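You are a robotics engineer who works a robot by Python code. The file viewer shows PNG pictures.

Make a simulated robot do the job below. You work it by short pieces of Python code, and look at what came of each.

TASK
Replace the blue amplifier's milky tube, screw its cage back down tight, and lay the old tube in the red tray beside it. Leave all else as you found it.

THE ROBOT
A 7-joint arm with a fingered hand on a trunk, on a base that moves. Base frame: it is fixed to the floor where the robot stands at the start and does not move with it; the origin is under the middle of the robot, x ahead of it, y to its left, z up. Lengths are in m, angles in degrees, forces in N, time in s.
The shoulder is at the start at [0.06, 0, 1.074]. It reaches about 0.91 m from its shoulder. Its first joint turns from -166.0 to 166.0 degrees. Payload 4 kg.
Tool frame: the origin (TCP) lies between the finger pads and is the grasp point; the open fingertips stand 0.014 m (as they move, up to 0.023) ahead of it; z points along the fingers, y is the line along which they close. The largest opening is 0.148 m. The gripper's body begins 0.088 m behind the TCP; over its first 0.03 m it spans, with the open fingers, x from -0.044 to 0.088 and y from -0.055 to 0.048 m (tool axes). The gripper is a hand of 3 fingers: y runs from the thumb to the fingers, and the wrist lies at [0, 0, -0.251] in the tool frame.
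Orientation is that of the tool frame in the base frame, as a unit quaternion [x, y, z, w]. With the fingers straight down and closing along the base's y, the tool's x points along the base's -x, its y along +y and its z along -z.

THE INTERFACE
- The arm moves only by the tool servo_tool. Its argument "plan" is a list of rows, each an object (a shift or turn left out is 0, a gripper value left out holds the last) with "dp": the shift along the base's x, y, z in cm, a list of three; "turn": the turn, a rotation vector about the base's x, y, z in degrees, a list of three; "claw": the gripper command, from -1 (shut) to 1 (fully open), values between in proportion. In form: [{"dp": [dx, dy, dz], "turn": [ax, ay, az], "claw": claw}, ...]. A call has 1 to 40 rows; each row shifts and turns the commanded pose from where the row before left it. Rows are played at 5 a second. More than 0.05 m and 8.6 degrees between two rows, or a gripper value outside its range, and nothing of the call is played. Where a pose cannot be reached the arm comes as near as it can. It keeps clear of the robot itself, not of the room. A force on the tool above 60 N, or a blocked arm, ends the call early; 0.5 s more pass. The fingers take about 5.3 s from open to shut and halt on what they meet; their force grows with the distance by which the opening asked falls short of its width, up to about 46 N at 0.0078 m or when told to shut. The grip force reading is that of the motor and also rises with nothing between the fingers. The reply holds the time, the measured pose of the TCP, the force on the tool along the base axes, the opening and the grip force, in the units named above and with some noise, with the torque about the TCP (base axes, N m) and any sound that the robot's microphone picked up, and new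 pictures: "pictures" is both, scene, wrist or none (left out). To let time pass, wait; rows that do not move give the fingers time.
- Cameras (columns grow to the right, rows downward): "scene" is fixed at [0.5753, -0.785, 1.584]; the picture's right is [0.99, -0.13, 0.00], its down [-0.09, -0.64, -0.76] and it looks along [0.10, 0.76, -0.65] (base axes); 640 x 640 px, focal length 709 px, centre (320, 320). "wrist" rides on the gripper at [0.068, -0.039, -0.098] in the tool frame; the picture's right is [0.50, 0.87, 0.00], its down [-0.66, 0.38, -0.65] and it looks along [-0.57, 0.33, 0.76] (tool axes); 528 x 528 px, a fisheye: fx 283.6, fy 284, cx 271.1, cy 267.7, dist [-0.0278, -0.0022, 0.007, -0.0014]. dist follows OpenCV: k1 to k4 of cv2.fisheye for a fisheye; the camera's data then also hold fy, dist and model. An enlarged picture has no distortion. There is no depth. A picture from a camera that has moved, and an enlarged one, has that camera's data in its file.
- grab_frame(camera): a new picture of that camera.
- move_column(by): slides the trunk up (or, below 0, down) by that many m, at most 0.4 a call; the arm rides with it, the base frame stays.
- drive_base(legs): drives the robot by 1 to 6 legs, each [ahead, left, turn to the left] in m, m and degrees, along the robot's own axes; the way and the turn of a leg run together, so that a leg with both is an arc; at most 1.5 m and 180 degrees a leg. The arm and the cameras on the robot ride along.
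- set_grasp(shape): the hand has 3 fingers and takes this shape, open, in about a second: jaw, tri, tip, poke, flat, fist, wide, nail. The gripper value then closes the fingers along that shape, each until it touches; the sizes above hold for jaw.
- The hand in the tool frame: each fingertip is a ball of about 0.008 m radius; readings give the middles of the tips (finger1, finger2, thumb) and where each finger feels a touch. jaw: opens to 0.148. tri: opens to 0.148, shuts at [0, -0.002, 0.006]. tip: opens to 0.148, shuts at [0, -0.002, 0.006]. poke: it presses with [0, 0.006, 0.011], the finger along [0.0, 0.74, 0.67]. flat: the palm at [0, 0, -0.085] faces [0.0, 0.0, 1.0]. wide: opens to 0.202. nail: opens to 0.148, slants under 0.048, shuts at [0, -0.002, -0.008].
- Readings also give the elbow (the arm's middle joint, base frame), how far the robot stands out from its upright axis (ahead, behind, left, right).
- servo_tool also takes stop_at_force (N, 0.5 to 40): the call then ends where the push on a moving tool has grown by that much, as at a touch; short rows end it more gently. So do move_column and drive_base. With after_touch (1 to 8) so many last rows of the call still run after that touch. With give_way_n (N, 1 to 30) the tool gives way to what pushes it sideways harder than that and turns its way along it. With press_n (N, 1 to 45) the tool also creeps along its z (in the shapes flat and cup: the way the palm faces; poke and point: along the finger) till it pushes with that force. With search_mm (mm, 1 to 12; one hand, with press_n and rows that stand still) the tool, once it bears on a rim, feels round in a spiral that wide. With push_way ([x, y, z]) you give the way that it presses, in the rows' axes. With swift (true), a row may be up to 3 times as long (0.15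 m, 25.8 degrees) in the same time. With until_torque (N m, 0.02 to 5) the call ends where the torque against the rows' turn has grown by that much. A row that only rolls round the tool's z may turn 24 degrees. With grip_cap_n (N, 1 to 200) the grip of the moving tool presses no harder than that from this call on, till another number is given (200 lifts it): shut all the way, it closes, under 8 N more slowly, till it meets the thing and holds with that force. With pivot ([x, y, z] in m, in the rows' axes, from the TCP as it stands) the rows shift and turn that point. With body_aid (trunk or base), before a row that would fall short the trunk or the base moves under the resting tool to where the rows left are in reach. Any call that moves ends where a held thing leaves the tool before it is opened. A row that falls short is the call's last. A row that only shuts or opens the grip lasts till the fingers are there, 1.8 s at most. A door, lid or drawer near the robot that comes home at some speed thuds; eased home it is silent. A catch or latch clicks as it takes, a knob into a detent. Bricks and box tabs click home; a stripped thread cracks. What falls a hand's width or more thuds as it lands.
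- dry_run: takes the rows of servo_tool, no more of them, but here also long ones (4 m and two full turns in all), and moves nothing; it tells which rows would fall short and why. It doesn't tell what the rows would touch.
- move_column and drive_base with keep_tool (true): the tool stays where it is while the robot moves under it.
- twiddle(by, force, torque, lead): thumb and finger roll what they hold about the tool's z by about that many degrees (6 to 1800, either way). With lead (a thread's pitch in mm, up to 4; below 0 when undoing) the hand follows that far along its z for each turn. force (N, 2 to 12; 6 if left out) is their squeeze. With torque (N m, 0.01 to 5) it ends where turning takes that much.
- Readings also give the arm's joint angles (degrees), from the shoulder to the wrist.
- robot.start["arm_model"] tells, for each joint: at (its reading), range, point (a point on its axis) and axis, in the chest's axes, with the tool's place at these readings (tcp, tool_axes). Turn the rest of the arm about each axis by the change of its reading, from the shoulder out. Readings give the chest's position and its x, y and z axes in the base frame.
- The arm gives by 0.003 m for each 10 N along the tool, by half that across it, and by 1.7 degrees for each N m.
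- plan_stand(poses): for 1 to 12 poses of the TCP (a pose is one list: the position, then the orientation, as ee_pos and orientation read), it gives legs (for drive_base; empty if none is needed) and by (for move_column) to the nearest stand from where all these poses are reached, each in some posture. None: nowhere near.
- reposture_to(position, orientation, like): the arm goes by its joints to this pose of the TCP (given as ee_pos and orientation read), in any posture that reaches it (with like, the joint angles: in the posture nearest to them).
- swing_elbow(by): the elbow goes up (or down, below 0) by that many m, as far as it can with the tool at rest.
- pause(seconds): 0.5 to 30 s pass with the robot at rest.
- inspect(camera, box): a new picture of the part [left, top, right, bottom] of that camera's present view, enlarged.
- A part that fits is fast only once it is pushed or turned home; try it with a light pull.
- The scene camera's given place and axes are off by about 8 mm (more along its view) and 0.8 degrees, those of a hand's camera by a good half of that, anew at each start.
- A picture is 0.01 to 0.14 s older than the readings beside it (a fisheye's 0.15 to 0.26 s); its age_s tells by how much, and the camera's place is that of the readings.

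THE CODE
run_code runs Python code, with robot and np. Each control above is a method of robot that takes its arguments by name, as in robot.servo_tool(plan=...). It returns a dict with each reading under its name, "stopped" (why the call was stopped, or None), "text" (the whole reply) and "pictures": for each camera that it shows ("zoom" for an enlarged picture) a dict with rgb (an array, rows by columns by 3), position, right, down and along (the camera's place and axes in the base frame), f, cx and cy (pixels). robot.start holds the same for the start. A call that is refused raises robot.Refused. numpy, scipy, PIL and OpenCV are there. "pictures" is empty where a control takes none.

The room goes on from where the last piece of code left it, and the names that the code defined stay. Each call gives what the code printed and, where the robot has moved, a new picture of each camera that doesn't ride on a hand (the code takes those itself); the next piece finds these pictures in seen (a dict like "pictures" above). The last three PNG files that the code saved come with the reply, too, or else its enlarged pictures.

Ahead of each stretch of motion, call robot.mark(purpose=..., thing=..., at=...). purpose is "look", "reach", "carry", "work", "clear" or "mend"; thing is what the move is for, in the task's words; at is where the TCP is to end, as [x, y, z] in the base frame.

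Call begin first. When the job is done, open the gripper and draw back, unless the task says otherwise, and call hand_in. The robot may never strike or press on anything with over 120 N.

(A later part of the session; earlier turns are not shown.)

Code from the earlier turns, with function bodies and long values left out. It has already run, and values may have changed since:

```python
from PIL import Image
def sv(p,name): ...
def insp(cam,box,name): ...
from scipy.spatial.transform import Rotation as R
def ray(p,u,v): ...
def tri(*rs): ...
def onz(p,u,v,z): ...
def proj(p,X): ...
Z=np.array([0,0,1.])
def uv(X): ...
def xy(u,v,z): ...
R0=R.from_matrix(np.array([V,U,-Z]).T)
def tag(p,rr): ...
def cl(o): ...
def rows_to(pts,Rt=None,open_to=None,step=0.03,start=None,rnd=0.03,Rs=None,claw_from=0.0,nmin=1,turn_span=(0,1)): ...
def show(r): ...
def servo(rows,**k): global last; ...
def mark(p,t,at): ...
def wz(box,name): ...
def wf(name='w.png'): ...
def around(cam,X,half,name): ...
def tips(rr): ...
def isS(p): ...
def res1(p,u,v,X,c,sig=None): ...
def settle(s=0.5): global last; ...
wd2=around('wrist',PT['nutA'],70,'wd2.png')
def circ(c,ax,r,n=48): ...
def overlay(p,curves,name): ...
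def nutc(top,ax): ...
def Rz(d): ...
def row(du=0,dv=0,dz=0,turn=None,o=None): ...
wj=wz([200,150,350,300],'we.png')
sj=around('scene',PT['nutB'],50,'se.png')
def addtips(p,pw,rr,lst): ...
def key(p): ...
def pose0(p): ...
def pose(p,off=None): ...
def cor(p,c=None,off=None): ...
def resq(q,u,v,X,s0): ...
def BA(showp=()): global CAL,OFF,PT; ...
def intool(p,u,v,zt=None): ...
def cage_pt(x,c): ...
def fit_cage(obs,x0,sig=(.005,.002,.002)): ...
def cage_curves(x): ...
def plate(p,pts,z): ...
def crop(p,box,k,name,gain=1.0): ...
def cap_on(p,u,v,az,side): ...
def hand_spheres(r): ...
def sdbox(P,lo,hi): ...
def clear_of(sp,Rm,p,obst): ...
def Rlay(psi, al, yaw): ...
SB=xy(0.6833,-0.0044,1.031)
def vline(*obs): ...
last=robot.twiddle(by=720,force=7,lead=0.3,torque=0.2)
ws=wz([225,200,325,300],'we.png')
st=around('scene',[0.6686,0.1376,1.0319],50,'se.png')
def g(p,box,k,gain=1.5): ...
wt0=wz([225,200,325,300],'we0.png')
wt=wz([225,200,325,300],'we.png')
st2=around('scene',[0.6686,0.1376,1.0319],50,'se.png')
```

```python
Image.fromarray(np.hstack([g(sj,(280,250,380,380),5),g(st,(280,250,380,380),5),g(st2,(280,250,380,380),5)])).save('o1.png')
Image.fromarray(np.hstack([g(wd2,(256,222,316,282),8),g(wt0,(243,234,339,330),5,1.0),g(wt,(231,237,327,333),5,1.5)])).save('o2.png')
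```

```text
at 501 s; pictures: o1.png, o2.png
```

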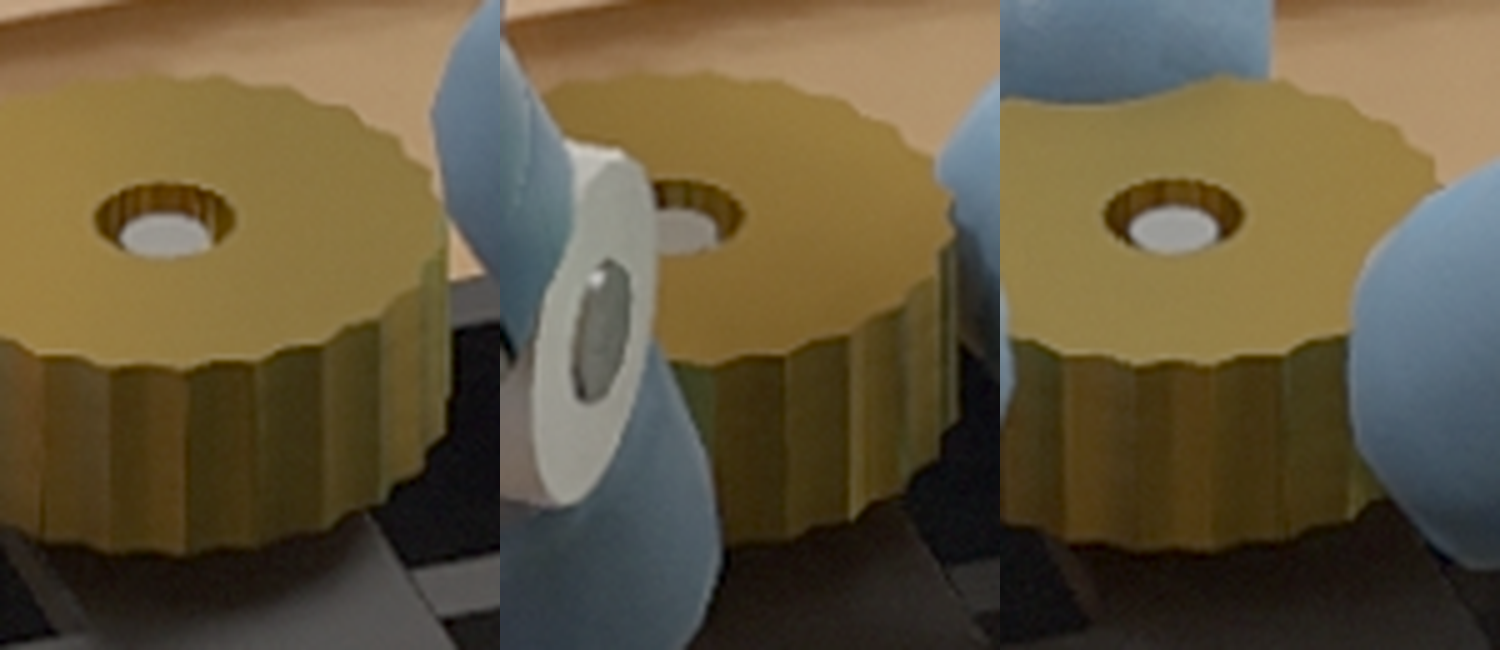

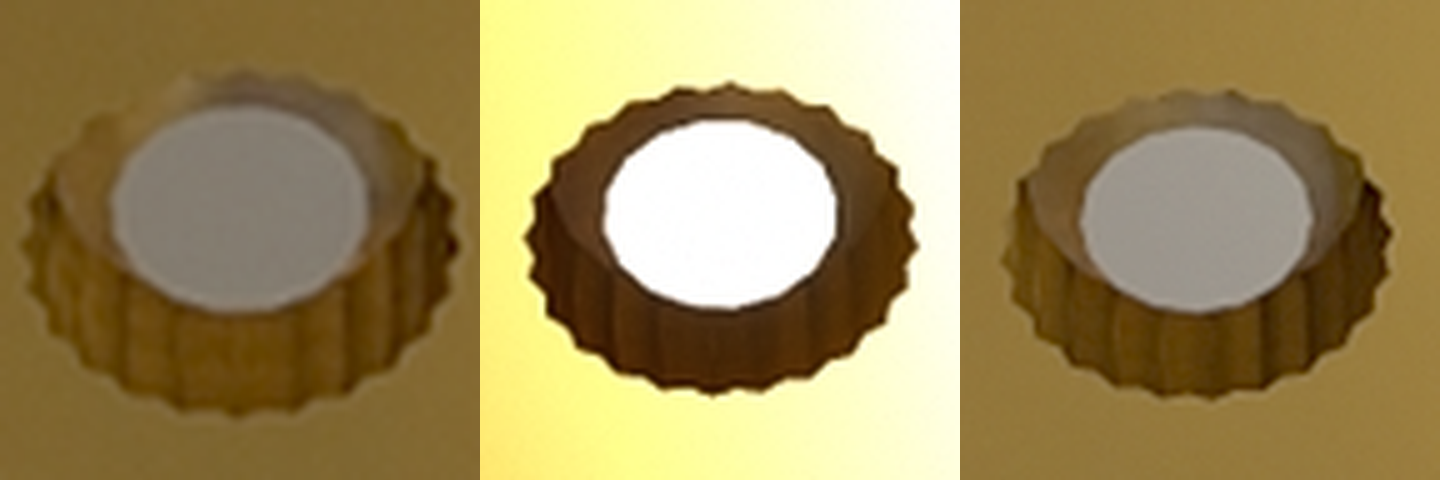

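```python
p0=np.array(last['ee_pos'])
mark('clear','cage nut (left)',p0+[0,0,0.04])
servo([row(o=0.040)])
T=xy(0.9397,-0.2625,0.8788); T1=T+[0,0,0.02]
mark('reach','cage nut (right)',T)
servo(rows_to([p0+xy(0,0,0.05),np.r_[T[:2],1.04],T1],R0,rnd=0.06,step=0.033,turn_span=(0.1,0.7)))
servo(rows_to([T],start=T1,step=0.007),stop_at_force=2.5)
settle()
wr=wz([200,150,350,300],'we.png')
sr=around('scene',T,50,'se.png')
```

```text
time: 502.6
ee_pos: [0.6693, 0.1394, 1.0356]
orientation: [0.539, 0.842, -0.004, -0.004]
wrist_force: [-0.3, -0.4, -0.1]
mean force: [-0.42, 0.7, 0.13]
wrist_torque: [-0.01, 0.03, -0.02]
opening: 0.041
finger_force: 0.0
fingertips: [[0.0257, 0.0132, 0.0056], [-0.0232, 0.0141, 0.0065], [0.0, -0.0266, 0.0052]]
joint angles: [-22.5, 12.6, 11.8, 104.0, -2.4, 64.2, 22.2]
joints allow a turn about the tool's z of: [150.0, -200.0]
trunk travel left (down, up): [-0.51, 0.08]
uv [ 0.6837 -0.004   1.0356] rot err [-0.07  0.65 12.65] stopped None
--
time: 506.6
ee_pos: [0.9754, -0.0605, 0.8968]
orientation: [0.629, 0.778, 0.002, 0.0]
wrist_force: [0.2, 0.5, -0.1]
wrist_torque: [0.01, -0.02, -0.01]
opening: 0.0417
finger_force: 0.1
fingertips: [[0.0257, 0.0132, 0.0056], [-0.0238, 0.0142, 0.0062], [0.0, -0.0266, 0.0052]]
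joint angles: [3.4, 53.6, 0.3, 60.3, -0.1, 66.0, -3.5]
joints allow a turn about the tool's z of: [200.0, -190.0]
trunk travel left (down, up): [-0.51, 0.08]
uv [ 0.941  -0.2636  0.8968] rot err [ 0.18 -0.14 -0.01] stopped None
--
time: 508.0
ee_pos: [0.9742, -0.0605, 0.8766]
orientation: [0.629, 0.778, 0.002, 0.0]
wrist_force: [0.1, 0.1, -0.7]
wrist_torque: [0.01, 0.03, 0.02]
opening: 0.0417
finger_force: 0.1
fingertips: [[0.0257, 0.0132, 0.0056], [-0.0238, 0.0142, 0.0062], [0.0, -0.0266, 0.0052]]
joint angles: [3.4, 54.9, 0.3, 61.3, -0.1, 63.7, -3.5]
joints allow a turn about the tool's z of: [200.0, -190.0]
trunk travel left (down, up): [-0.51, 0.08]
uv [ 0.9399 -0.2634  0.8766] rot err [ 0.18 -0.14 -0.01] stopped None
--
time: 508.5
ee_pos: [0.9742, -0.0605, 0.8766]
orientation: [0.629, 0.778, 0.002, 0.0]
wrist_force: [0.5, 0.0, -0.5]
mean force: [-0.25, 0.03, 0.49]
wrist_torque: [0.0, -0.03, -0.02]
opening: 0.0417
finger_force: 0.1
fingertips: [[0.0257, 0.0132, 0.0056], [-0.0238, 0.0142, 0.0062], [0.0, -0.0266, 0.0052]]
joint angles: [3.4, 54.9, 0.3, 61.3, -0.1, 63.6, -3.5]
trunk travel left (down, up): [-0.51, 0.08]
uv [ 0.9399 -0.2634  0.8766] rot err [ 0.18 -0.14 -0.01] stopped None
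--
at 509 s; pictures: scene, we.png, se.png
```

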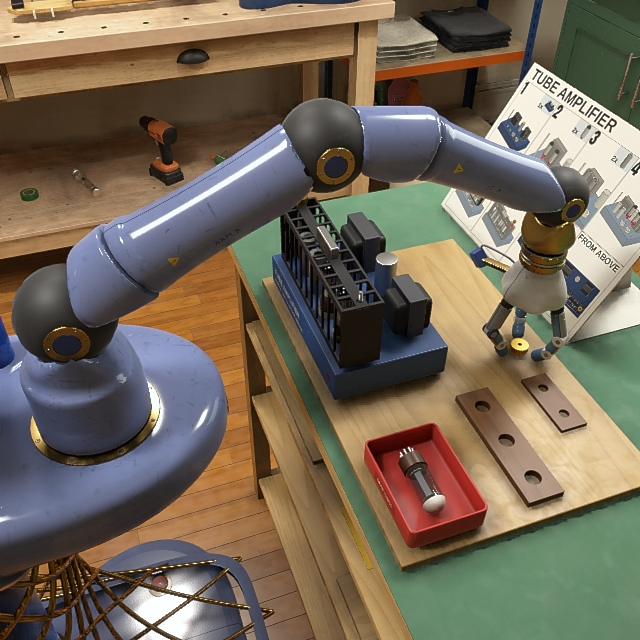

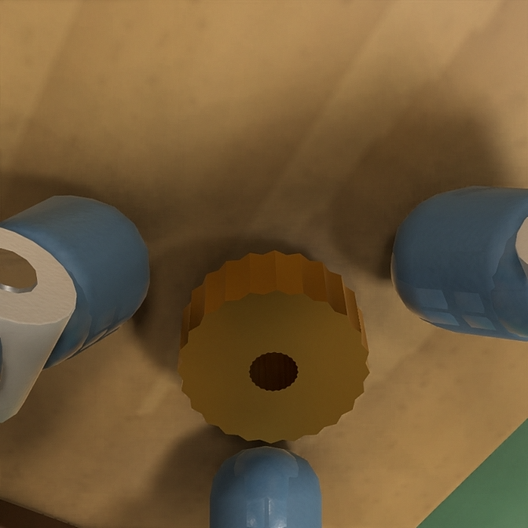

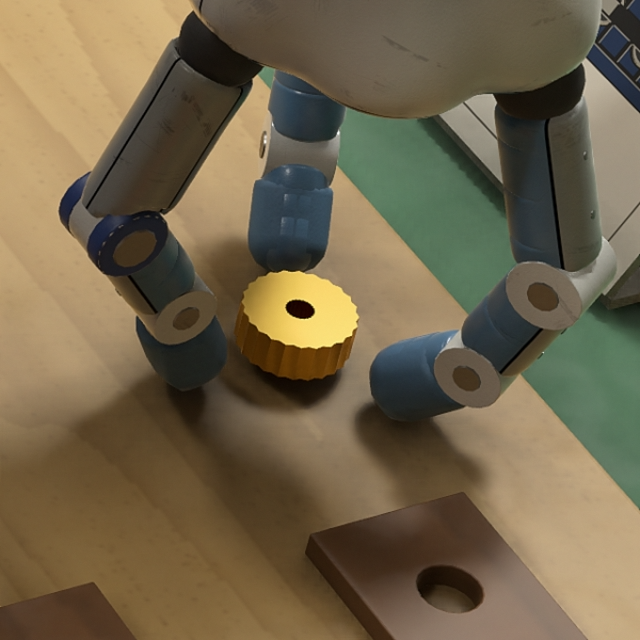

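```python
SA=xy(0.6844,-0.2484,1.031)
mark('carry','cage nut (right)',SA+[0,0,0.007])
servo([row(0.001,0.0004,0.0002),row(o=0.019),row(),row()],grip_cap_n=3)
wr0=wz([200,150,350,300],'we0.png')
if 0.019<last['opening']<0.026 and last['finger_force']>1.5:
    p0=np.array(last['ee_pos']); p1=p0+[0,0,0.012]; T=SA+xy(0.0018,0,0.022)
    servo([row(dz=0.002),row(dz=0.004),row(dz=0.006)]+rows_to([p0+xy(-0.01,0,0.18),T+[0,0,0.035],T],R0,start=p1,rnd=0.07,step=0.024)); settle()
ws=wz([225,200,325,300],'we.png')
ss=around('scene',SA+[0,0,0.01],50,'se.png')
print(uv(pose(ws)[0]))
```

```text
time: 510.2
ee_pos: [0.9759, -0.0592, 0.8784]
orientation: [0.629, 0.778, 0.002, 0.0]
wrist_force: [-0.1, 0.1, 0.9]
mean force: [-0.36, -0.19, 0.1]
wrist_torque: [0.03, 0.0, -0.01]
opening: 0.022
finger_force: 3.0
fingertips: [[0.0156, 0.0092, 0.0055], [-0.0159, 0.009, 0.0065], [0.0004, -0.019, 0.0066]]
touch: [[0.0111, 0.005, 0.0047], [-0.0104, 0.0061, 0.0056], [0.0009, -0.0119, 0.0057]]
joint angles: [3.4, 55.2, 0.3, 60.8, -0.1, 63.9, -3.4]
joints allow a turn about the tool's z of: [200.0, -190.0]
trunk travel left (down, up): [-0.51, 0.08]
uv [ 0.9418 -0.2625  0.8784] rot err [ 0.18 -0.14 -0.01] stopped None
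--
time: 515.0
ee_pos: [0.7213, -0.0995, 1.0516]
orientation: [0.629, 0.778, -0.001, 0.001]
wrist_force: [0.0, 0.4, -0.4]
wrist_torque: [-0.02, 0.01, -0.02]
opening: 0.0234
finger_force: 2.9
fingertips: [[0.0156, 0.0092, 0.0055], [-0.0159, 0.009, 0.0065], [-0.0004, -0.0187, 0.0052]]
touch: [[0.0106, 0.0058, 0.0046], [-0.0115, 0.006, 0.0069], [0.0014, -0.0114, 0.0059]]
joint angles: [3.4, 0.7, 0.2, 115.1, -0.2, 64.3, -3.3]
joints allow a turn about the tool's z of: [170.0, -160.0]
trunk travel left (down, up): [-0.51, 0.08]
uv [ 0.6844 -0.2485  1.0516] rot err [-0.16 -0.02 -0.01] stopped None
--
time: 515.5
ee_pos: [0.7213, -0.0996, 1.0518]
orientation: [0.628, 0.778, -0.001, 0.001]
wrist_force: [-1.1, -0.5, -0.4]
mean force: [-0.27, -0.4, -0.21]
wrist_torque: [-0.02, -0.01, -0.02]
opening: 0.0234
finger_force: 2.3
fingertips: [[0.0156, 0.0092, 0.0055], [-0.0159, 0.009, 0.0065], [-0.0004, -0.0187, 0.0052]]
touch: [[0.0111, 0.0051, 0.0056], [-0.0109, 0.0062, 0.0062], [0.0006, -0.0124, 0.0046]]
joint angles: [3.4, 0.7, 0.2, 115.1, -0.2, 64.3, -3.3]
trunk travel left (down, up): [-0.51, 0.08]
uv [ 0.6844 -0.2486  1.0518] rot err [-0.16 -0.02  0.08] stopped None
--
[ 0.6842 -0.2479  1.0526]
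at 516 s; pictures: scene, we0.png, we.png, se.png
```

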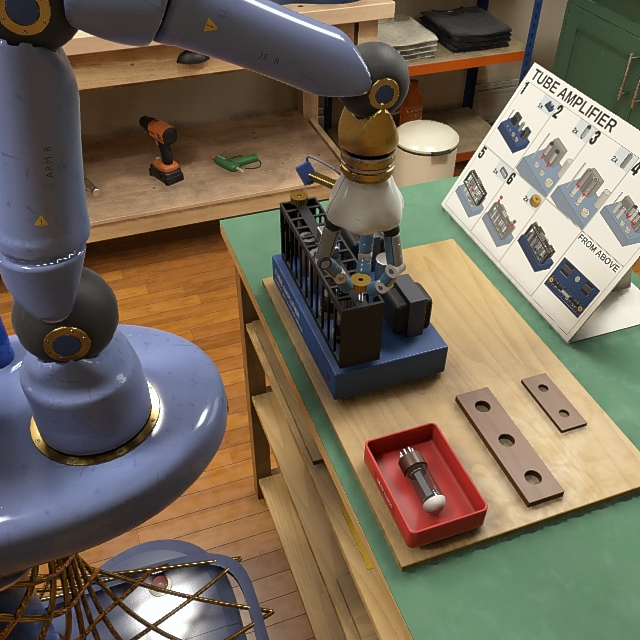

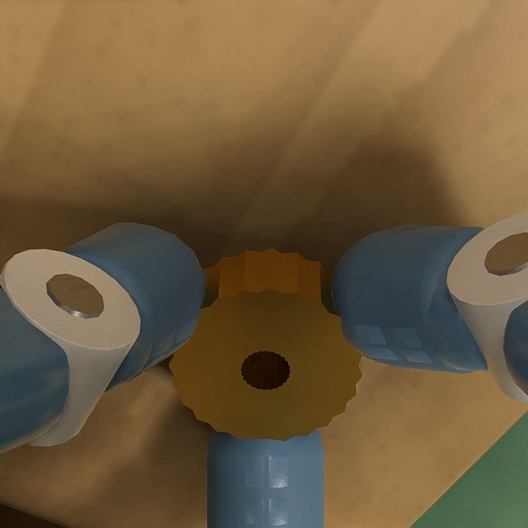

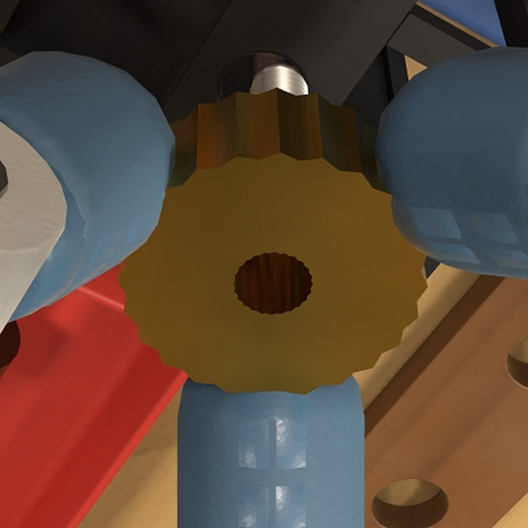

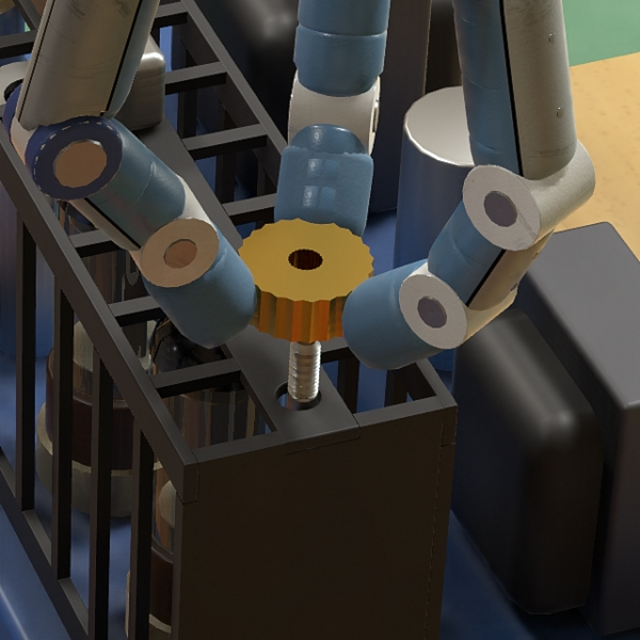

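```python
n_=vline((ss,305.5,259),(ws,273,283)); s_=vline((ss,305,355),(ws,279.5,88)); d=uv(s_-n_); print(uv(n_),uv(s_),d)
assert np.linalg.norm(d)<0.002
servo([row(d[0],d[1],-0.002),row(dz=-0.002)]+[row(dz=-0.001)]*11,stop_at_force=2); settle()
ws=wz([225,200,325,300],'we.png')
ss=around('scene',SA+[0,0,0.01],50,'se.png')
```

```text
[ 0.6839 -0.247   0.    ] [ 0.6851 -0.2467  0.    ] [0.0011 0.0003 0.    ]
time: 518.4
ee_pos: [0.7228, -0.099, 1.0376]
orientation: [0.629, 0.777, -0.001, 0.001]
wrist_force: [0.1, 0.1, -1.2]
wrist_torque: [0.01, 0.0, 0.02]
opening: 0.0232
finger_force: 3.4
fingertips: [[0.0157, 0.0098, 0.0064], [-0.0159, 0.009, 0.0065], [-0.0004, -0.0187, 0.0052]]
touch: [[0.011, 0.0043, 0.0061], [-0.0115, 0.0057, 0.0065], [0.0013, -0.0132, 0.0046]]
joint angles: [3.3, 1.9, 0.2, 116.6, -0.2, 61.7, -3.3]
joints allow a turn about the tool's z of: [170.0, -170.0]
trunk travel left (down, up): [-0.51, 0.08]
uv [ 0.686  -0.2483  1.0376] rot err [-0.16 -0.02 -0.08] stopped None
--
time: 518.9
ee_pos: [0.7228, -0.099, 1.0378]
orientation: [0.628, 0.778, -0.002, 0.001]
wrist_force: [0.7, -0.2, -1.7]
mean force: [-0.4, 0.13, -0.95]
wrist_torque: [0.03, -0.02, -0.05]
opening: 0.0232
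finger_force: 3.1
fingertips: [[0.0157, 0.0098, 0.0064], [-0.0159, 0.009, 0.0065], [-0.0004, -0.0187, 0.0052]]
touch: [[0.0108, 0.0045, 0.0065], [-0.0107, 0.0051, 0.0063], [0.001, -0.0129, 0.0052]]
joint angles: [3.3, 1.8, 0.2, 116.6, -0.2, 61.7, -3.3]
trunk travel left (down, up): [-0.51, 0.08]
uv [ 0.686  -0.2483  1.0378] rot err [-0.25  0.05  0.08] stopped None
--
at 519 s; pictures: scene, we.png, se.png
```

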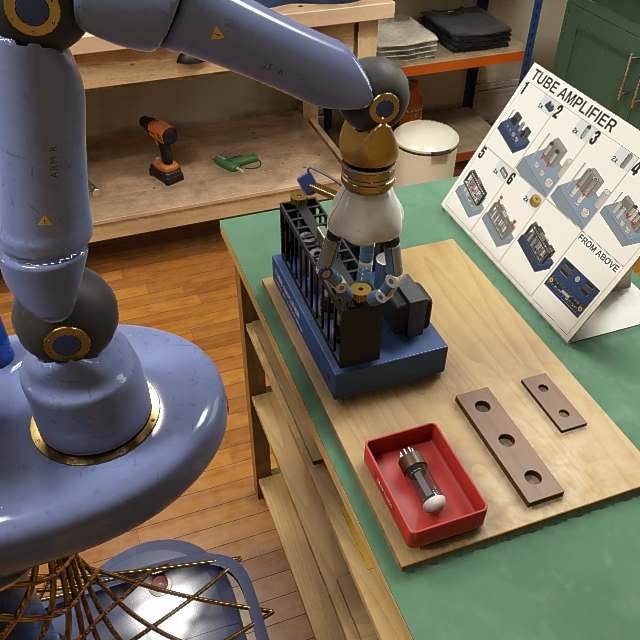

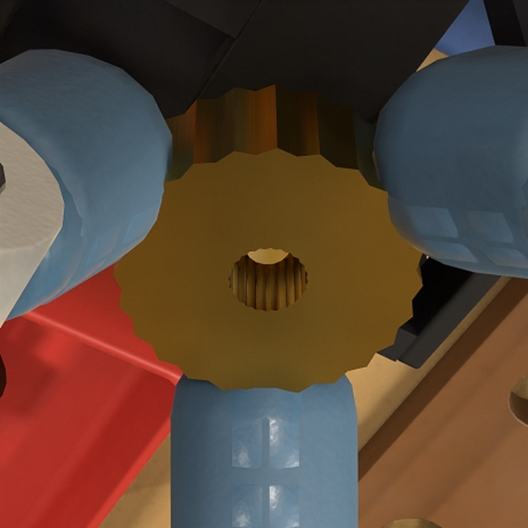

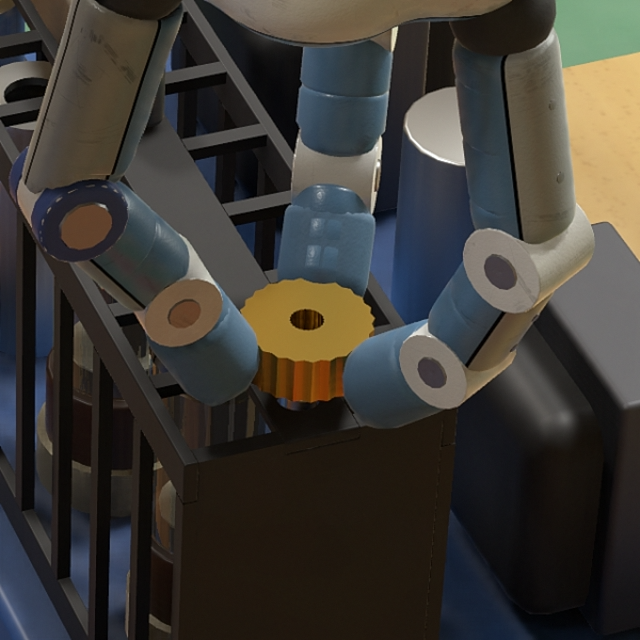

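```python
mark('work','cage nut (right)',SA+[0,0,0.0035])
last=robot.twiddle(by=1200,force=4,lead=0.9); show(last)
ws=wz([225,200,325,300],'we.png')
ss=around('scene',SA+[0,0,0.01],50,'se.png')
```

```text
time: 578.2
ee_pos: [0.7224, -0.0985, 1.0339]
orientation: [0.987, -0.162, -0.005, -0.004]
wrist_force: [-0.3, 0.0, -0.1]
mean force: [0.41, -0.42, -0.77]
wrist_torque: [-0.02, 0.0, -0.02]
opening: 0.0318
finger_force: 0.0
fingertips: [[0.0212, 0.0119, 0.0062], [-0.0206, 0.0123, 0.0056], [0.0006, -0.0223, 0.0064]]
joint angles: [-0.1, 2.3, -3.7, 116.8, 0.9, 61.1, 116.6]
trunk travel left (down, up): [-0.51, 0.08]
fingers rolled: 1200.0
strokes: 8
uv [ 0.6857 -0.2477  1.0339] rot err [  -0.19    0.87 -120.74] stopped None
--
at 578 s; pictures: scene, we.png, se.png
```

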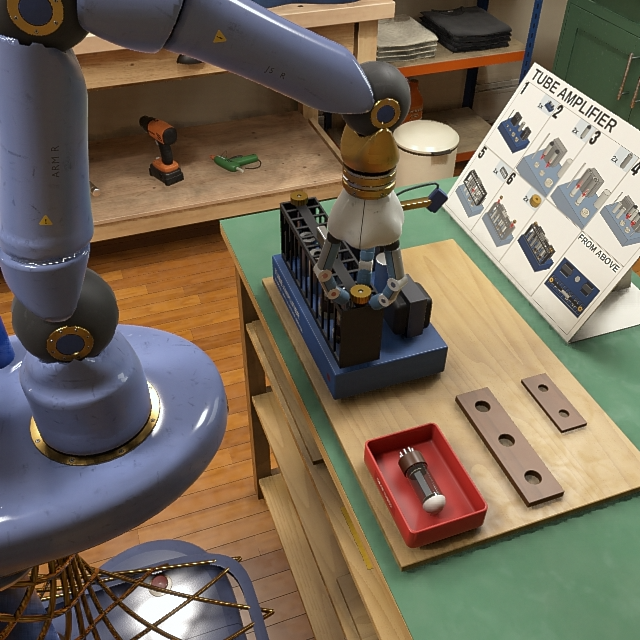

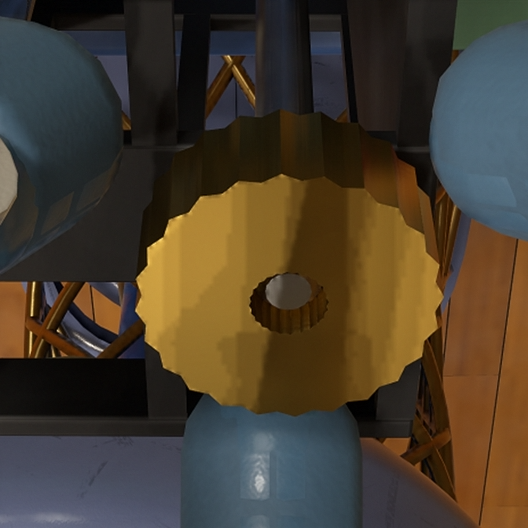

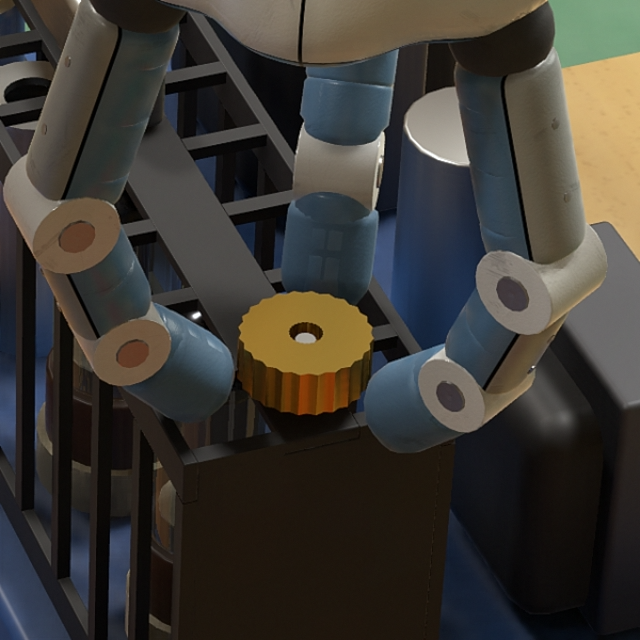

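```python
def tiltfix():
    z=R.from_quat(last['orientation']).apply([0,0,1]); return np.degrees(np.cross(z,-Z))
print(tiltfix())
servo([row(-0.0003,-0.001,0.0015,turn=tiltfix()+[0,0,8],o=0.035)]+[row(turn=[0,0,20])]*12+[row(turn=[0,0,12])])
servo([row(o=0.016),row()],grip_cap_n=8)
wt0=wz([225,200,325,300],'we0.png')
servo([row(turn=[0,0,-6])]+[row(turn=[0,0,-12])]*16+[row(turn=[0,0,-5])]*20,until_torque=0.2)
settle()
wt=wz([225,200,325,300],'we.png')
ss=around('scene',SA+[0,0,0.01],50,'se.png')
```

```text
[-0.54497922 -0.49103109  0.        ]
time: 581.3
ee_pos: [0.7219, -0.0975, 1.0351]
orientation: [-0.513, 0.858, 0.002, -0.002]
wrist_force: [-0.6, -0.5, -0.1]
wrist_torque: [0.03, -0.02, 0.06]
opening: 0.0347
finger_force: 0.1
fingertips: [[0.0221, 0.013, 0.0058], [-0.0227, 0.0129, 0.0054], [0.0002, -0.0254, 0.0059]]
joint angles: [4.8, 2.2, 1.6, 116.7, 0.0, 61.4, -142.8]
joints allow a turn about the tool's z of: [310.0, -30.0]
trunk travel left (down, up): [-0.51, 0.08]
uv [ 0.6854 -0.2467  1.0351] rot err [4.2000e-01 4.0000e-02 1.3965e+02] stopped None
--
time: 582.7
ee_pos: [0.7226, -0.0989, 1.0352]
orientation: [-0.51, 0.86, 0.001, -0.003]
wrist_force: [-1.2, -1.1, -0.1]
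mean force: [-0.5, -0.75, -0.07]
wrist_torque: [-0.03, 0.0, 0.02]
opening: 0.0221
finger_force: 5.4
fingertips: [[0.0166, 0.0105, 0.0062], [-0.0165, 0.0089, 0.0045], [-0.0007, -0.0175, 0.0059]]
touch: [[0.0103, 0.007, 0.0058], [-0.0109, 0.0047, 0.0048], [-0.0012, -0.0125, 0.0055]]
joint angles: [4.8, 2.2, 1.6, 116.8, 0.0, 61.4, -142.6]
joints allow a turn about the tool's z of: [310.0, -30.0]
trunk travel left (down, up): [-0.51, 0.08]
uv [ 0.6858 -0.2482  1.0352] rot err [  0.4    0.25 139.24] stopped None
--
time: 591.2
ee_pos: [0.7229, -0.0992, 1.0348]
orientation: [0.881, -0.474, -0.002, 0.0]
wrist_force: [0.4, -0.8, -0.6]
wrist_torque: [0.0, 0.01, 0.08]
opening: 0.0219
finger_force: 7.9
fingertips: [[0.0166, 0.0105, 0.0062], [-0.0163, 0.0106, 0.005], [0.0004, -0.0167, 0.0047]]
touch: [[0.0108, 0.0055, 0.0057], [-0.0122, 0.0061, 0.0052], [-0.0006, -0.012, 0.0057]]
joint angles: [-1.1, 2.1, -4.5, 116.9, 0.3, 61.2, 154.8]
joints allow a turn about the tool's z of: [10.0, -320.0]
trunk travel left (down, up): [-0.51, 0.08]
uv [ 0.686  -0.2485  1.0348] rot err [  -0.25    0.2  -158.66] stopped None
--
time: 591.7
ee_pos: [0.7229, -0.0992, 1.0349]
orientation: [0.881, -0.473, -0.001, 0.0]
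wrist_force: [-0.1, 1.0, -0.6]
mean force: [-0.67, -0.71, 0.03]
wrist_torque: [-0.02, 0.02, 0.01]
opening: 0.0219
finger_force: 8.1
fingertips: [[0.0166, 0.0105, 0.0062], [-0.0163, 0.0106, 0.005], [0.0004, -0.0167, 0.0047]]
touch: [[0.0104, 0.0051, 0.0062], [-0.0126, 0.0061, 0.0054], [-0.0004, -0.0117, 0.0044]]
joint angles: [-1.1, 2.1, -4.5, 116.9, 0.3, 61.2, 154.8]
trunk travel left (down, up): [-0.51, 0.08]
uv [ 0.686  -0.2485  1.0349] rot err [-1.3000e-01  1.0000e-01 -1.5856e+02] stopped None
--
at 592 s; pictures: scene, we0.png, we.png, se.png
```

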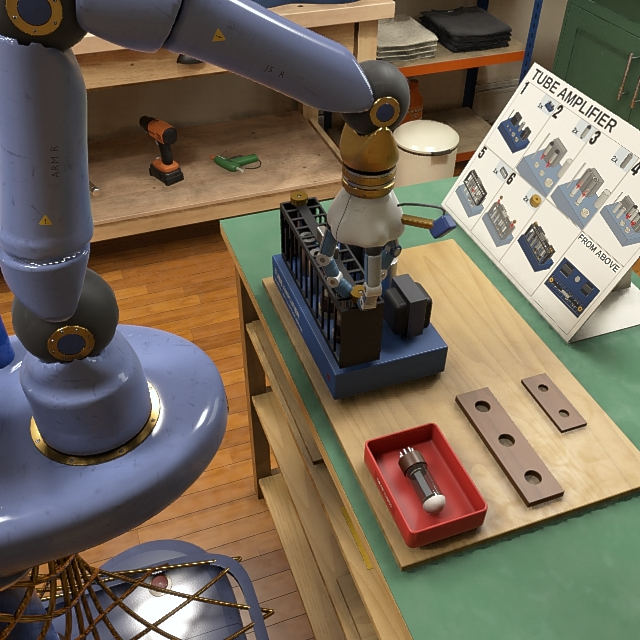

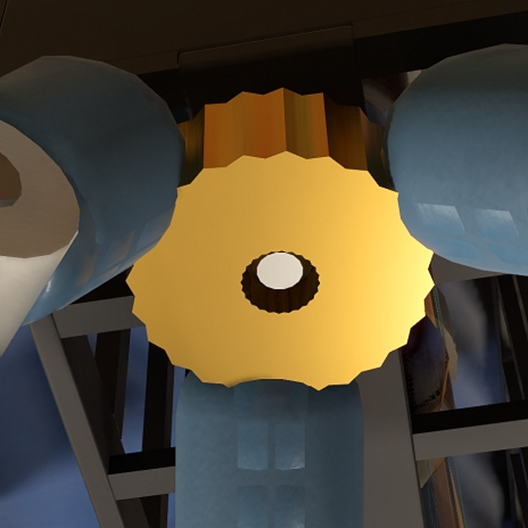

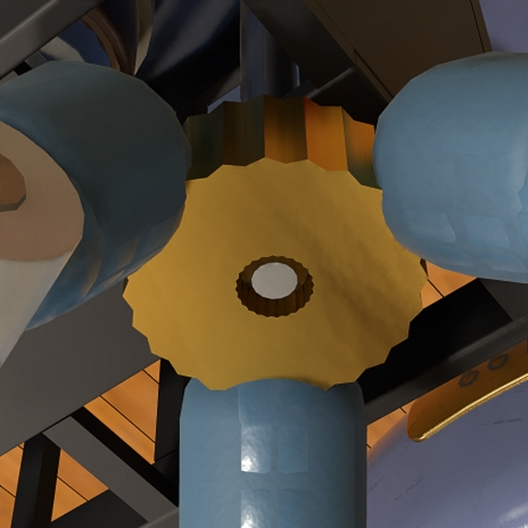

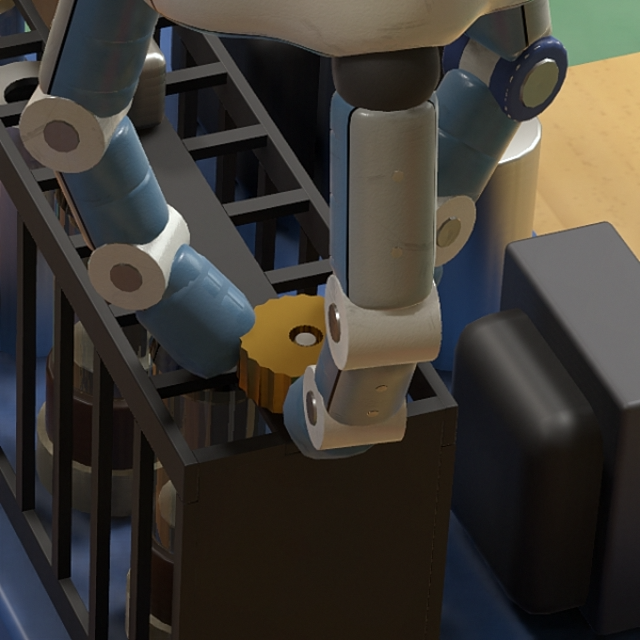

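```python
wt_a=wt
servo([row(o=0.034),row(turn=[0,0,10])]+[row(turn=[0,0,20])]*6+[row(turn=[0,0,10]),row(o=0.016),row(),row()])
wt0=wz([225,200,325,300],'we0.png')
servo([row(turn=[0,0,-4])]*35,until_torque=0.2)
settle()
wt=wz([225,200,325,300],'we.png')
ss=around('scene',SA+[0,0,0.01],50,'se.png')
```

```text
time: 596.3
ee_pos: [0.7231, -0.0985, 1.0355]
orientation: [0.749, 0.663, 0.001, 0.0]
wrist_force: [0.2, 0.2, 0.3]
mean force: [0.05, 0.28, -0.18]
wrist_torque: [0.01, 0.01, -0.01]
opening: 0.0249
finger_force: 7.2
fingertips: [[0.015, 0.0095, 0.0053], [-0.0159, 0.0091, 0.005], [0.0004, -0.0193, 0.0046]]
touch: [[0.0108, 0.006, 0.0051], [-0.0105, 0.0059, 0.0049], [-0.0016, -0.0134, 0.0051]]
joint angles: [1.5, 2.0, -1.7, 116.9, 0.0, 61.1, 15.6]
joints allow a turn about the tool's z of: [150.0, -180.0]
trunk travel left (down, up): [-0.51, 0.08]
uv [ 0.6864 -0.2479  1.0355] rot err [  0.09  -0.07 -19.07] stopped None
--
time: 607.0
ee_pos: [0.7222, -0.1005, 1.0368]
orientation: [0.881, -0.473, -0.002, 0.0]
wrist_force: [-1.6, -1.5, 1.3]
wrist_torque: [0.0, 0.03, 0.13]
opening: 0.025
finger_force: 7.8
fingertips: [[0.0128, 0.0117, 0.0046], [-0.0149, 0.0103, 0.005], [-0.0009, -0.0185, 0.0052]]
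touch: [[0.009, 0.0074, 0.0045], [-0.0114, 0.0056, 0.0058], [0.0009, -0.0128, 0.0061]]
joint angles: [-1.2, 2.0, -4.7, 116.7, 0.3, 61.6, 154.8]
joints allow a turn about the tool's z of: [10.0, -320.0]
trunk travel left (down, up): [-0.51, 0.08]
uv [ 0.6851 -0.2497  1.0368] rot err [  -0.25    0.2  -158.56] stopped None
--
time: 607.5
ee_pos: [0.7219, -0.1004, 1.0368]
orientation: [0.881, -0.473, -0.002, 0.0]
wrist_force: [-2.4, -0.8, 1.4]
mean force: [-2.53, -0.89, 0.56]
wrist_torque: [-0.02, -0.02, 0.15]
opening: 0.0254
finger_force: 7.9
fingertips: [[0.0141, 0.01, 0.0053], [-0.0148, 0.01, 0.0054], [-0.0009, -0.0185, 0.0052]]
touch: [[0.0088, 0.0079, 0.0046], [-0.0117, 0.0056, 0.0052], [0.0009, -0.0139, 0.0049]]
joint angles: [-1.2, 2.0, -4.7, 116.7, 0.3, 61.5, 154.8]
trunk travel left (down, up): [-0.51, 0.08]
uv [ 0.6848 -0.2495  1.0368] rot err [  -0.25    0.2  -158.56] stopped None
--
at 607 s; pictures: scene, we0.png, we.png, se.png
```

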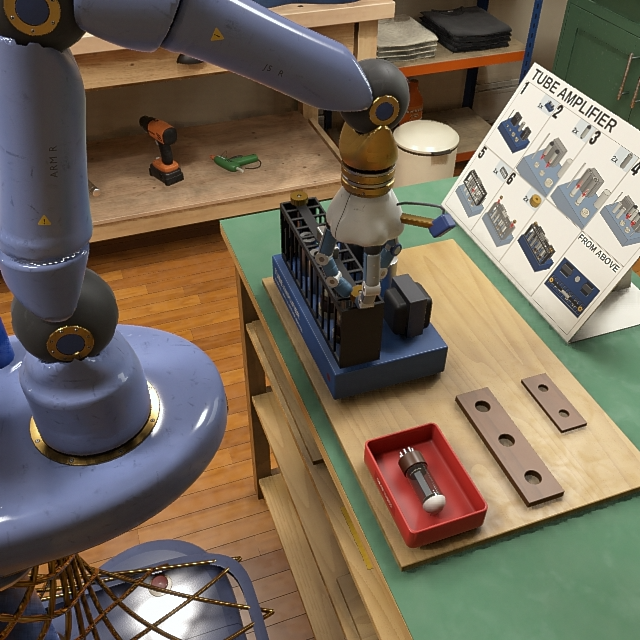

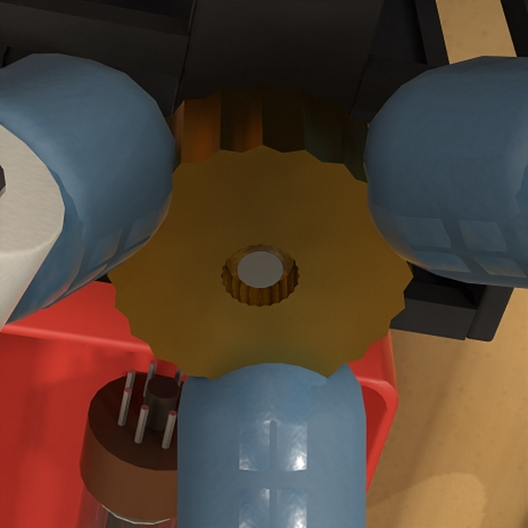

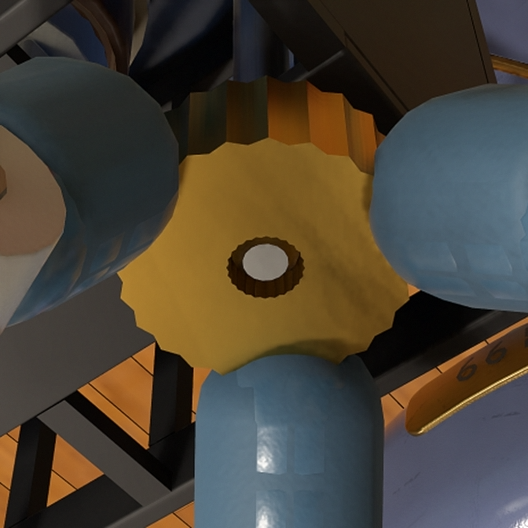

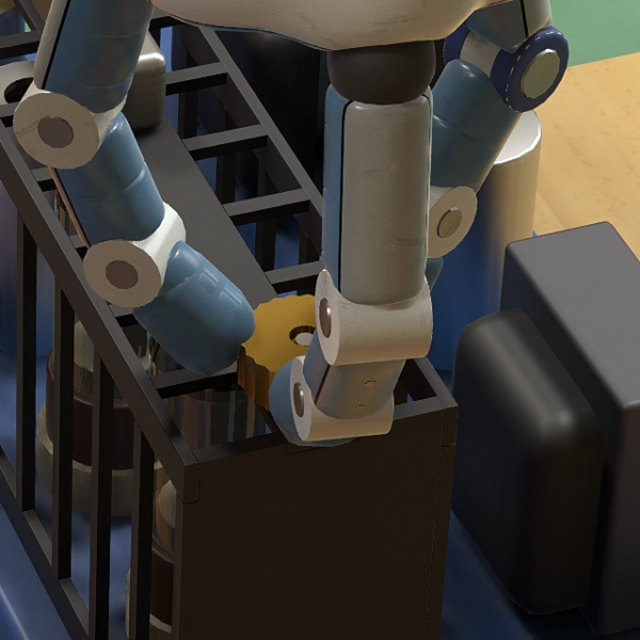

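```python
Image.fromarray(np.hstack([g(wd2,(256,222,316,282),8),g(wt_a,(227,238,323,334),5,1.5),g(wt,(218,219,314,315),5,1.5)])).save('o2.png')
print(intool(wt,266,267.5),intool(wt0,260,275),intool(wt_a,274.5,286.5))
```

```text
[-0.2 -0.3  4.5] [-0.5 -0.8  3.5] [0.2 0.3 1.8]
at 607 s; pictures: o2.png
```

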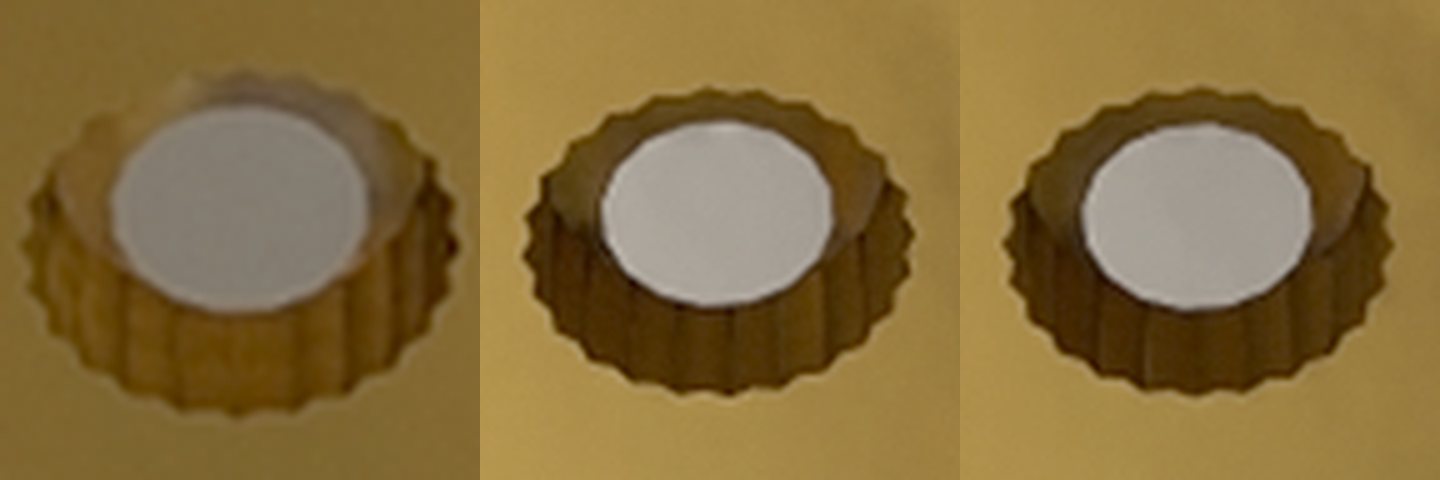

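```python
servo([row(o=0.033),row(0.0004,0.0004,-0.001,turn=[0,0,8]),row(0.0004,0.0004,-0.001,turn=[0,0,8]),row(dz=-0.0005,turn=[0,0,8]),row(turn=[0,0,14]),row(o=0.014),row(),row(),row()],grip_cap_n=13)
s_before=around('scene',SA+[0,0,0.01],50,'se0.png')
servo([row(turn=[0,0,-3])]*12,until_torque=0.2)
settle()
wt=wz([225,200,325,300],'we.png')
ss=around('scene',SA+[0,0,0.01],50,'se.png')
```

```text
time: 611.0
ee_pos: [0.7231, -0.0978, 1.0328]
orientation: [0.986, -0.165, -0.002, 0.002]
wrist_force: [-0.7, 0.0, -0.4]
mean force: [-1.27, -0.03, 0.2]
wrist_torque: [0.0, 0.02, 0.0]
opening: 0.0211
finger_force: 9.1
fingertips: [[0.0149, 0.0093, 0.005], [-0.0159, 0.009, 0.0063], [0.0005, -0.0164, 0.0049]]
touch: [[0.0111, 0.0068, 0.0049], [-0.0106, 0.0078, 0.0064], [0.0013, -0.011, 0.0048]]
joint angles: [-0.5, 2.3, -3.6, 117.0, 0.0, 60.9, 117.7]
joints allow a turn about the tool's z of: [50.0, -290.0]
trunk travel left (down, up): [-0.51, 0.08]
uv [ 0.6865 -0.2472  1.0328] rot err [-3.900e-01 -4.000e-02 -1.211e+02] stopped None
--
time: 614.1
ee_pos: [0.7243, -0.0987, 1.0317]
orientation: [0.921, -0.39, -0.001, 0.002]
wrist_force: [0.5, -2.8, 1.1]
wrist_torque: [-0.02, 0.05, 0.28]
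opening: 0.021
finger_force: 13.4
fingertips: [[0.0151, 0.0067, 0.0051], [-0.0153, 0.0109, 0.005], [-0.0005, -0.016, 0.0048]]
touch: [[0.0092, 0.0064, 0.0042], [-0.0122, 0.0072, 0.007], [-0.0014, -0.0105, 0.0052]]
joint angles: [-1.1, 2.5, -4.4, 116.8, 0.1, 60.9, 144.5]
joints allow a turn about the tool's z of: [20.0, -310.0]
trunk travel left (down, up): [-0.51, 0.08]
stopped in row 10: the torque grew by the amount asked; the commanded pose is now the measured one
uv [ 0.6875 -0.2483  1.0317] rot err [-3.10e-01 -1.40e-01 -1.48e+02] stopped stopped in row 10: the torque grew by the amount asked; the commanded pose is now the measured one
--
time: 614.6
ee_pos: [0.7244, -0.0988, 1.0318]
orientation: [0.921, -0.39, -0.001, 0.002]
wrist_force: [0.4, -1.8, 0.8]
mean force: [0.87, -2.3, 0.69]
wrist_torque: [-0.02, 0.06, 0.21]
opening: 0.021
finger_force: 12.9
fingertips: [[0.0151, 0.0067, 0.0051], [-0.0153, 0.0109, 0.005], [-0.0005, -0.016, 0.0048]]
touch: [[0.0095, 0.0061, 0.0052], [-0.0114, 0.0078, 0.007], [-0.0008, -0.0107, 0.0051]]
joint angles: [-1.1, 2.5, -4.4, 116.8, 0.1, 60.9, 144.4]
trunk travel left (down, up): [-0.51, 0.08]
uv [ 0.6876 -0.2485  1.0318] rot err [-3.10e-01 -1.40e-01 -1.48e+02] stopped None
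--
at 615 s; pictures: scene, se0.png, we.png, se.png
```

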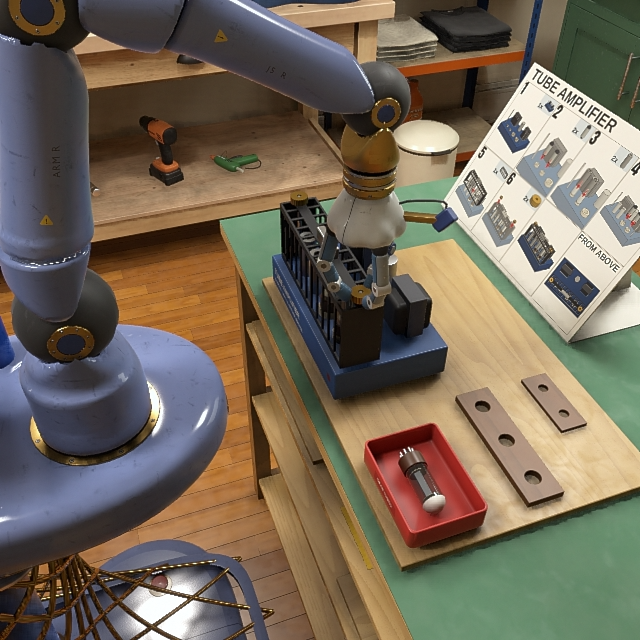

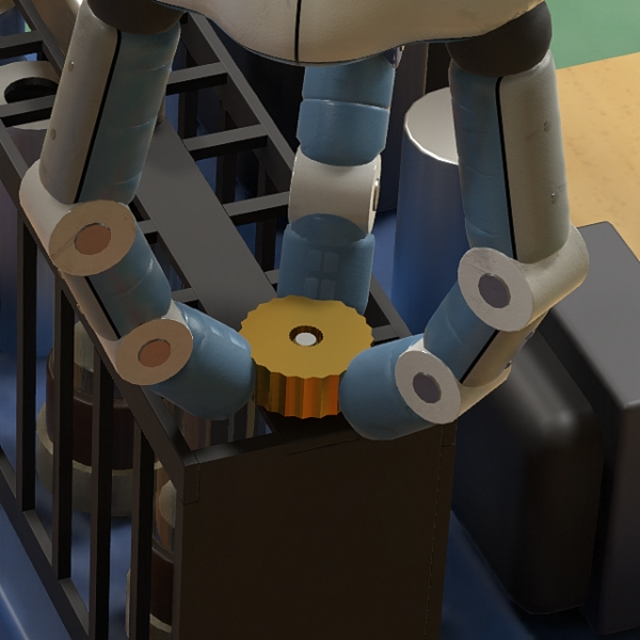

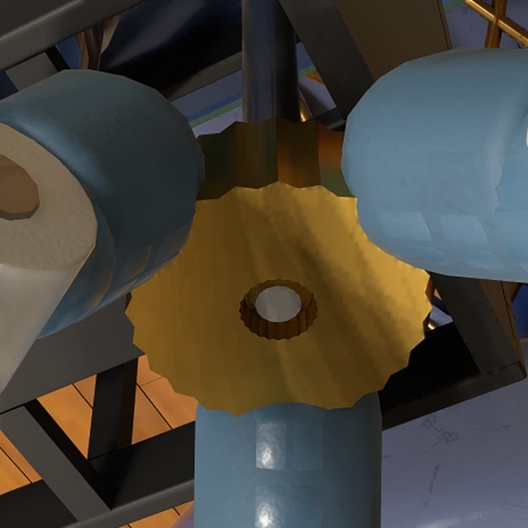

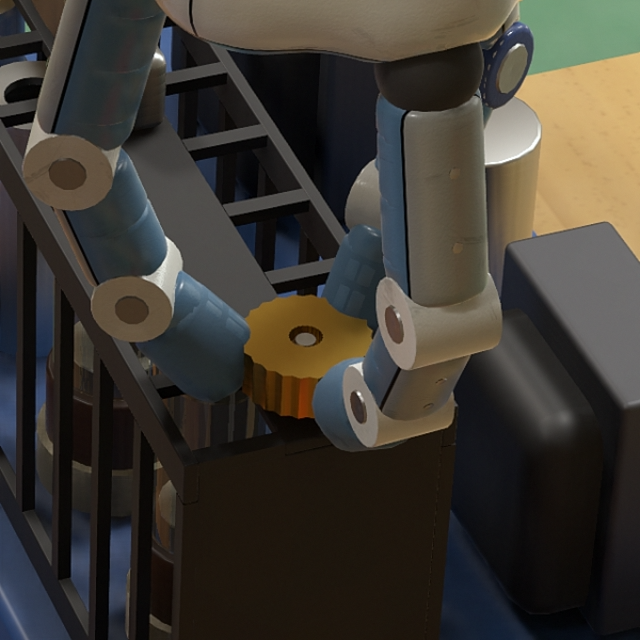

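```python
p0=np.array(last['ee_pos']); T=xy(0.63,-0.31,1.17)
mark('clear','cage nut (right)',T)
servo([row(o=0.042)]+rows_to([p0+[0,0,0.07],T],open_to=0.09,claw_from=0.3,rnd=0.04,step=0.022))
settle(1.0)
f1=insp('scene',[250,180,470,400],'f1.png')
f2=insp('scene',[350,340,600,570],'f2.png')
f3=wf('f3.png')
```

```text
time: 618.3
ee_pos: [0.6808, -0.1706, 1.1709]
orientation: [0.92, -0.393, 0.0, 0.002]
wrist_force: [0.9, -0.2, -0.1]
wrist_torque: [0.02, -0.02, -0.02]
opening: 0.0899
finger_force: 0.0
fingertips: [[0.0443, 0.0259, 0.0053], [-0.0457, 0.0274, 0.0059], [-0.0005, -0.0533, 0.0061]]
joint angles: [3.7, -10.1, -9.9, 105.0, -1.8, 85.1, 135.0]
joints allow a turn about the tool's z of: [40.0, -360.0]
trunk travel left (down, up): [-0.51, 0.08]
uv [ 0.6299 -0.3095  1.1709] rot err [  -0.19   -0.24 -148.36] stopped None
--
time: 619.3
ee_pos: [0.6808, -0.1705, 1.1708]
orientation: [0.92, -0.393, 0.0, 0.002]
wrist_force: [0.3, -0.3, 0.4]
mean force: [0.01, -0.42, -0.18]
wrist_torque: [-0.01, 0.0, -0.03]
opening: 0.0899
finger_force: 0.0
fingertips: [[0.0443, 0.0259, 0.0053], [-0.0457, 0.0274, 0.0059], [-0.0005, -0.0533, 0.0061]]
joint angles: [3.7, -10.1, -9.9, 105.0, -1.8, 85.1, 135.0]
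trunk travel left (down, up): [-0.51, 0.08]
uv [ 0.6299 -0.3094  1.1708] rot err [  -0.19   -0.24 -148.36] stopped None
--
at 619 s; pictures: scene, f1.png, f2.png, f3.png
```

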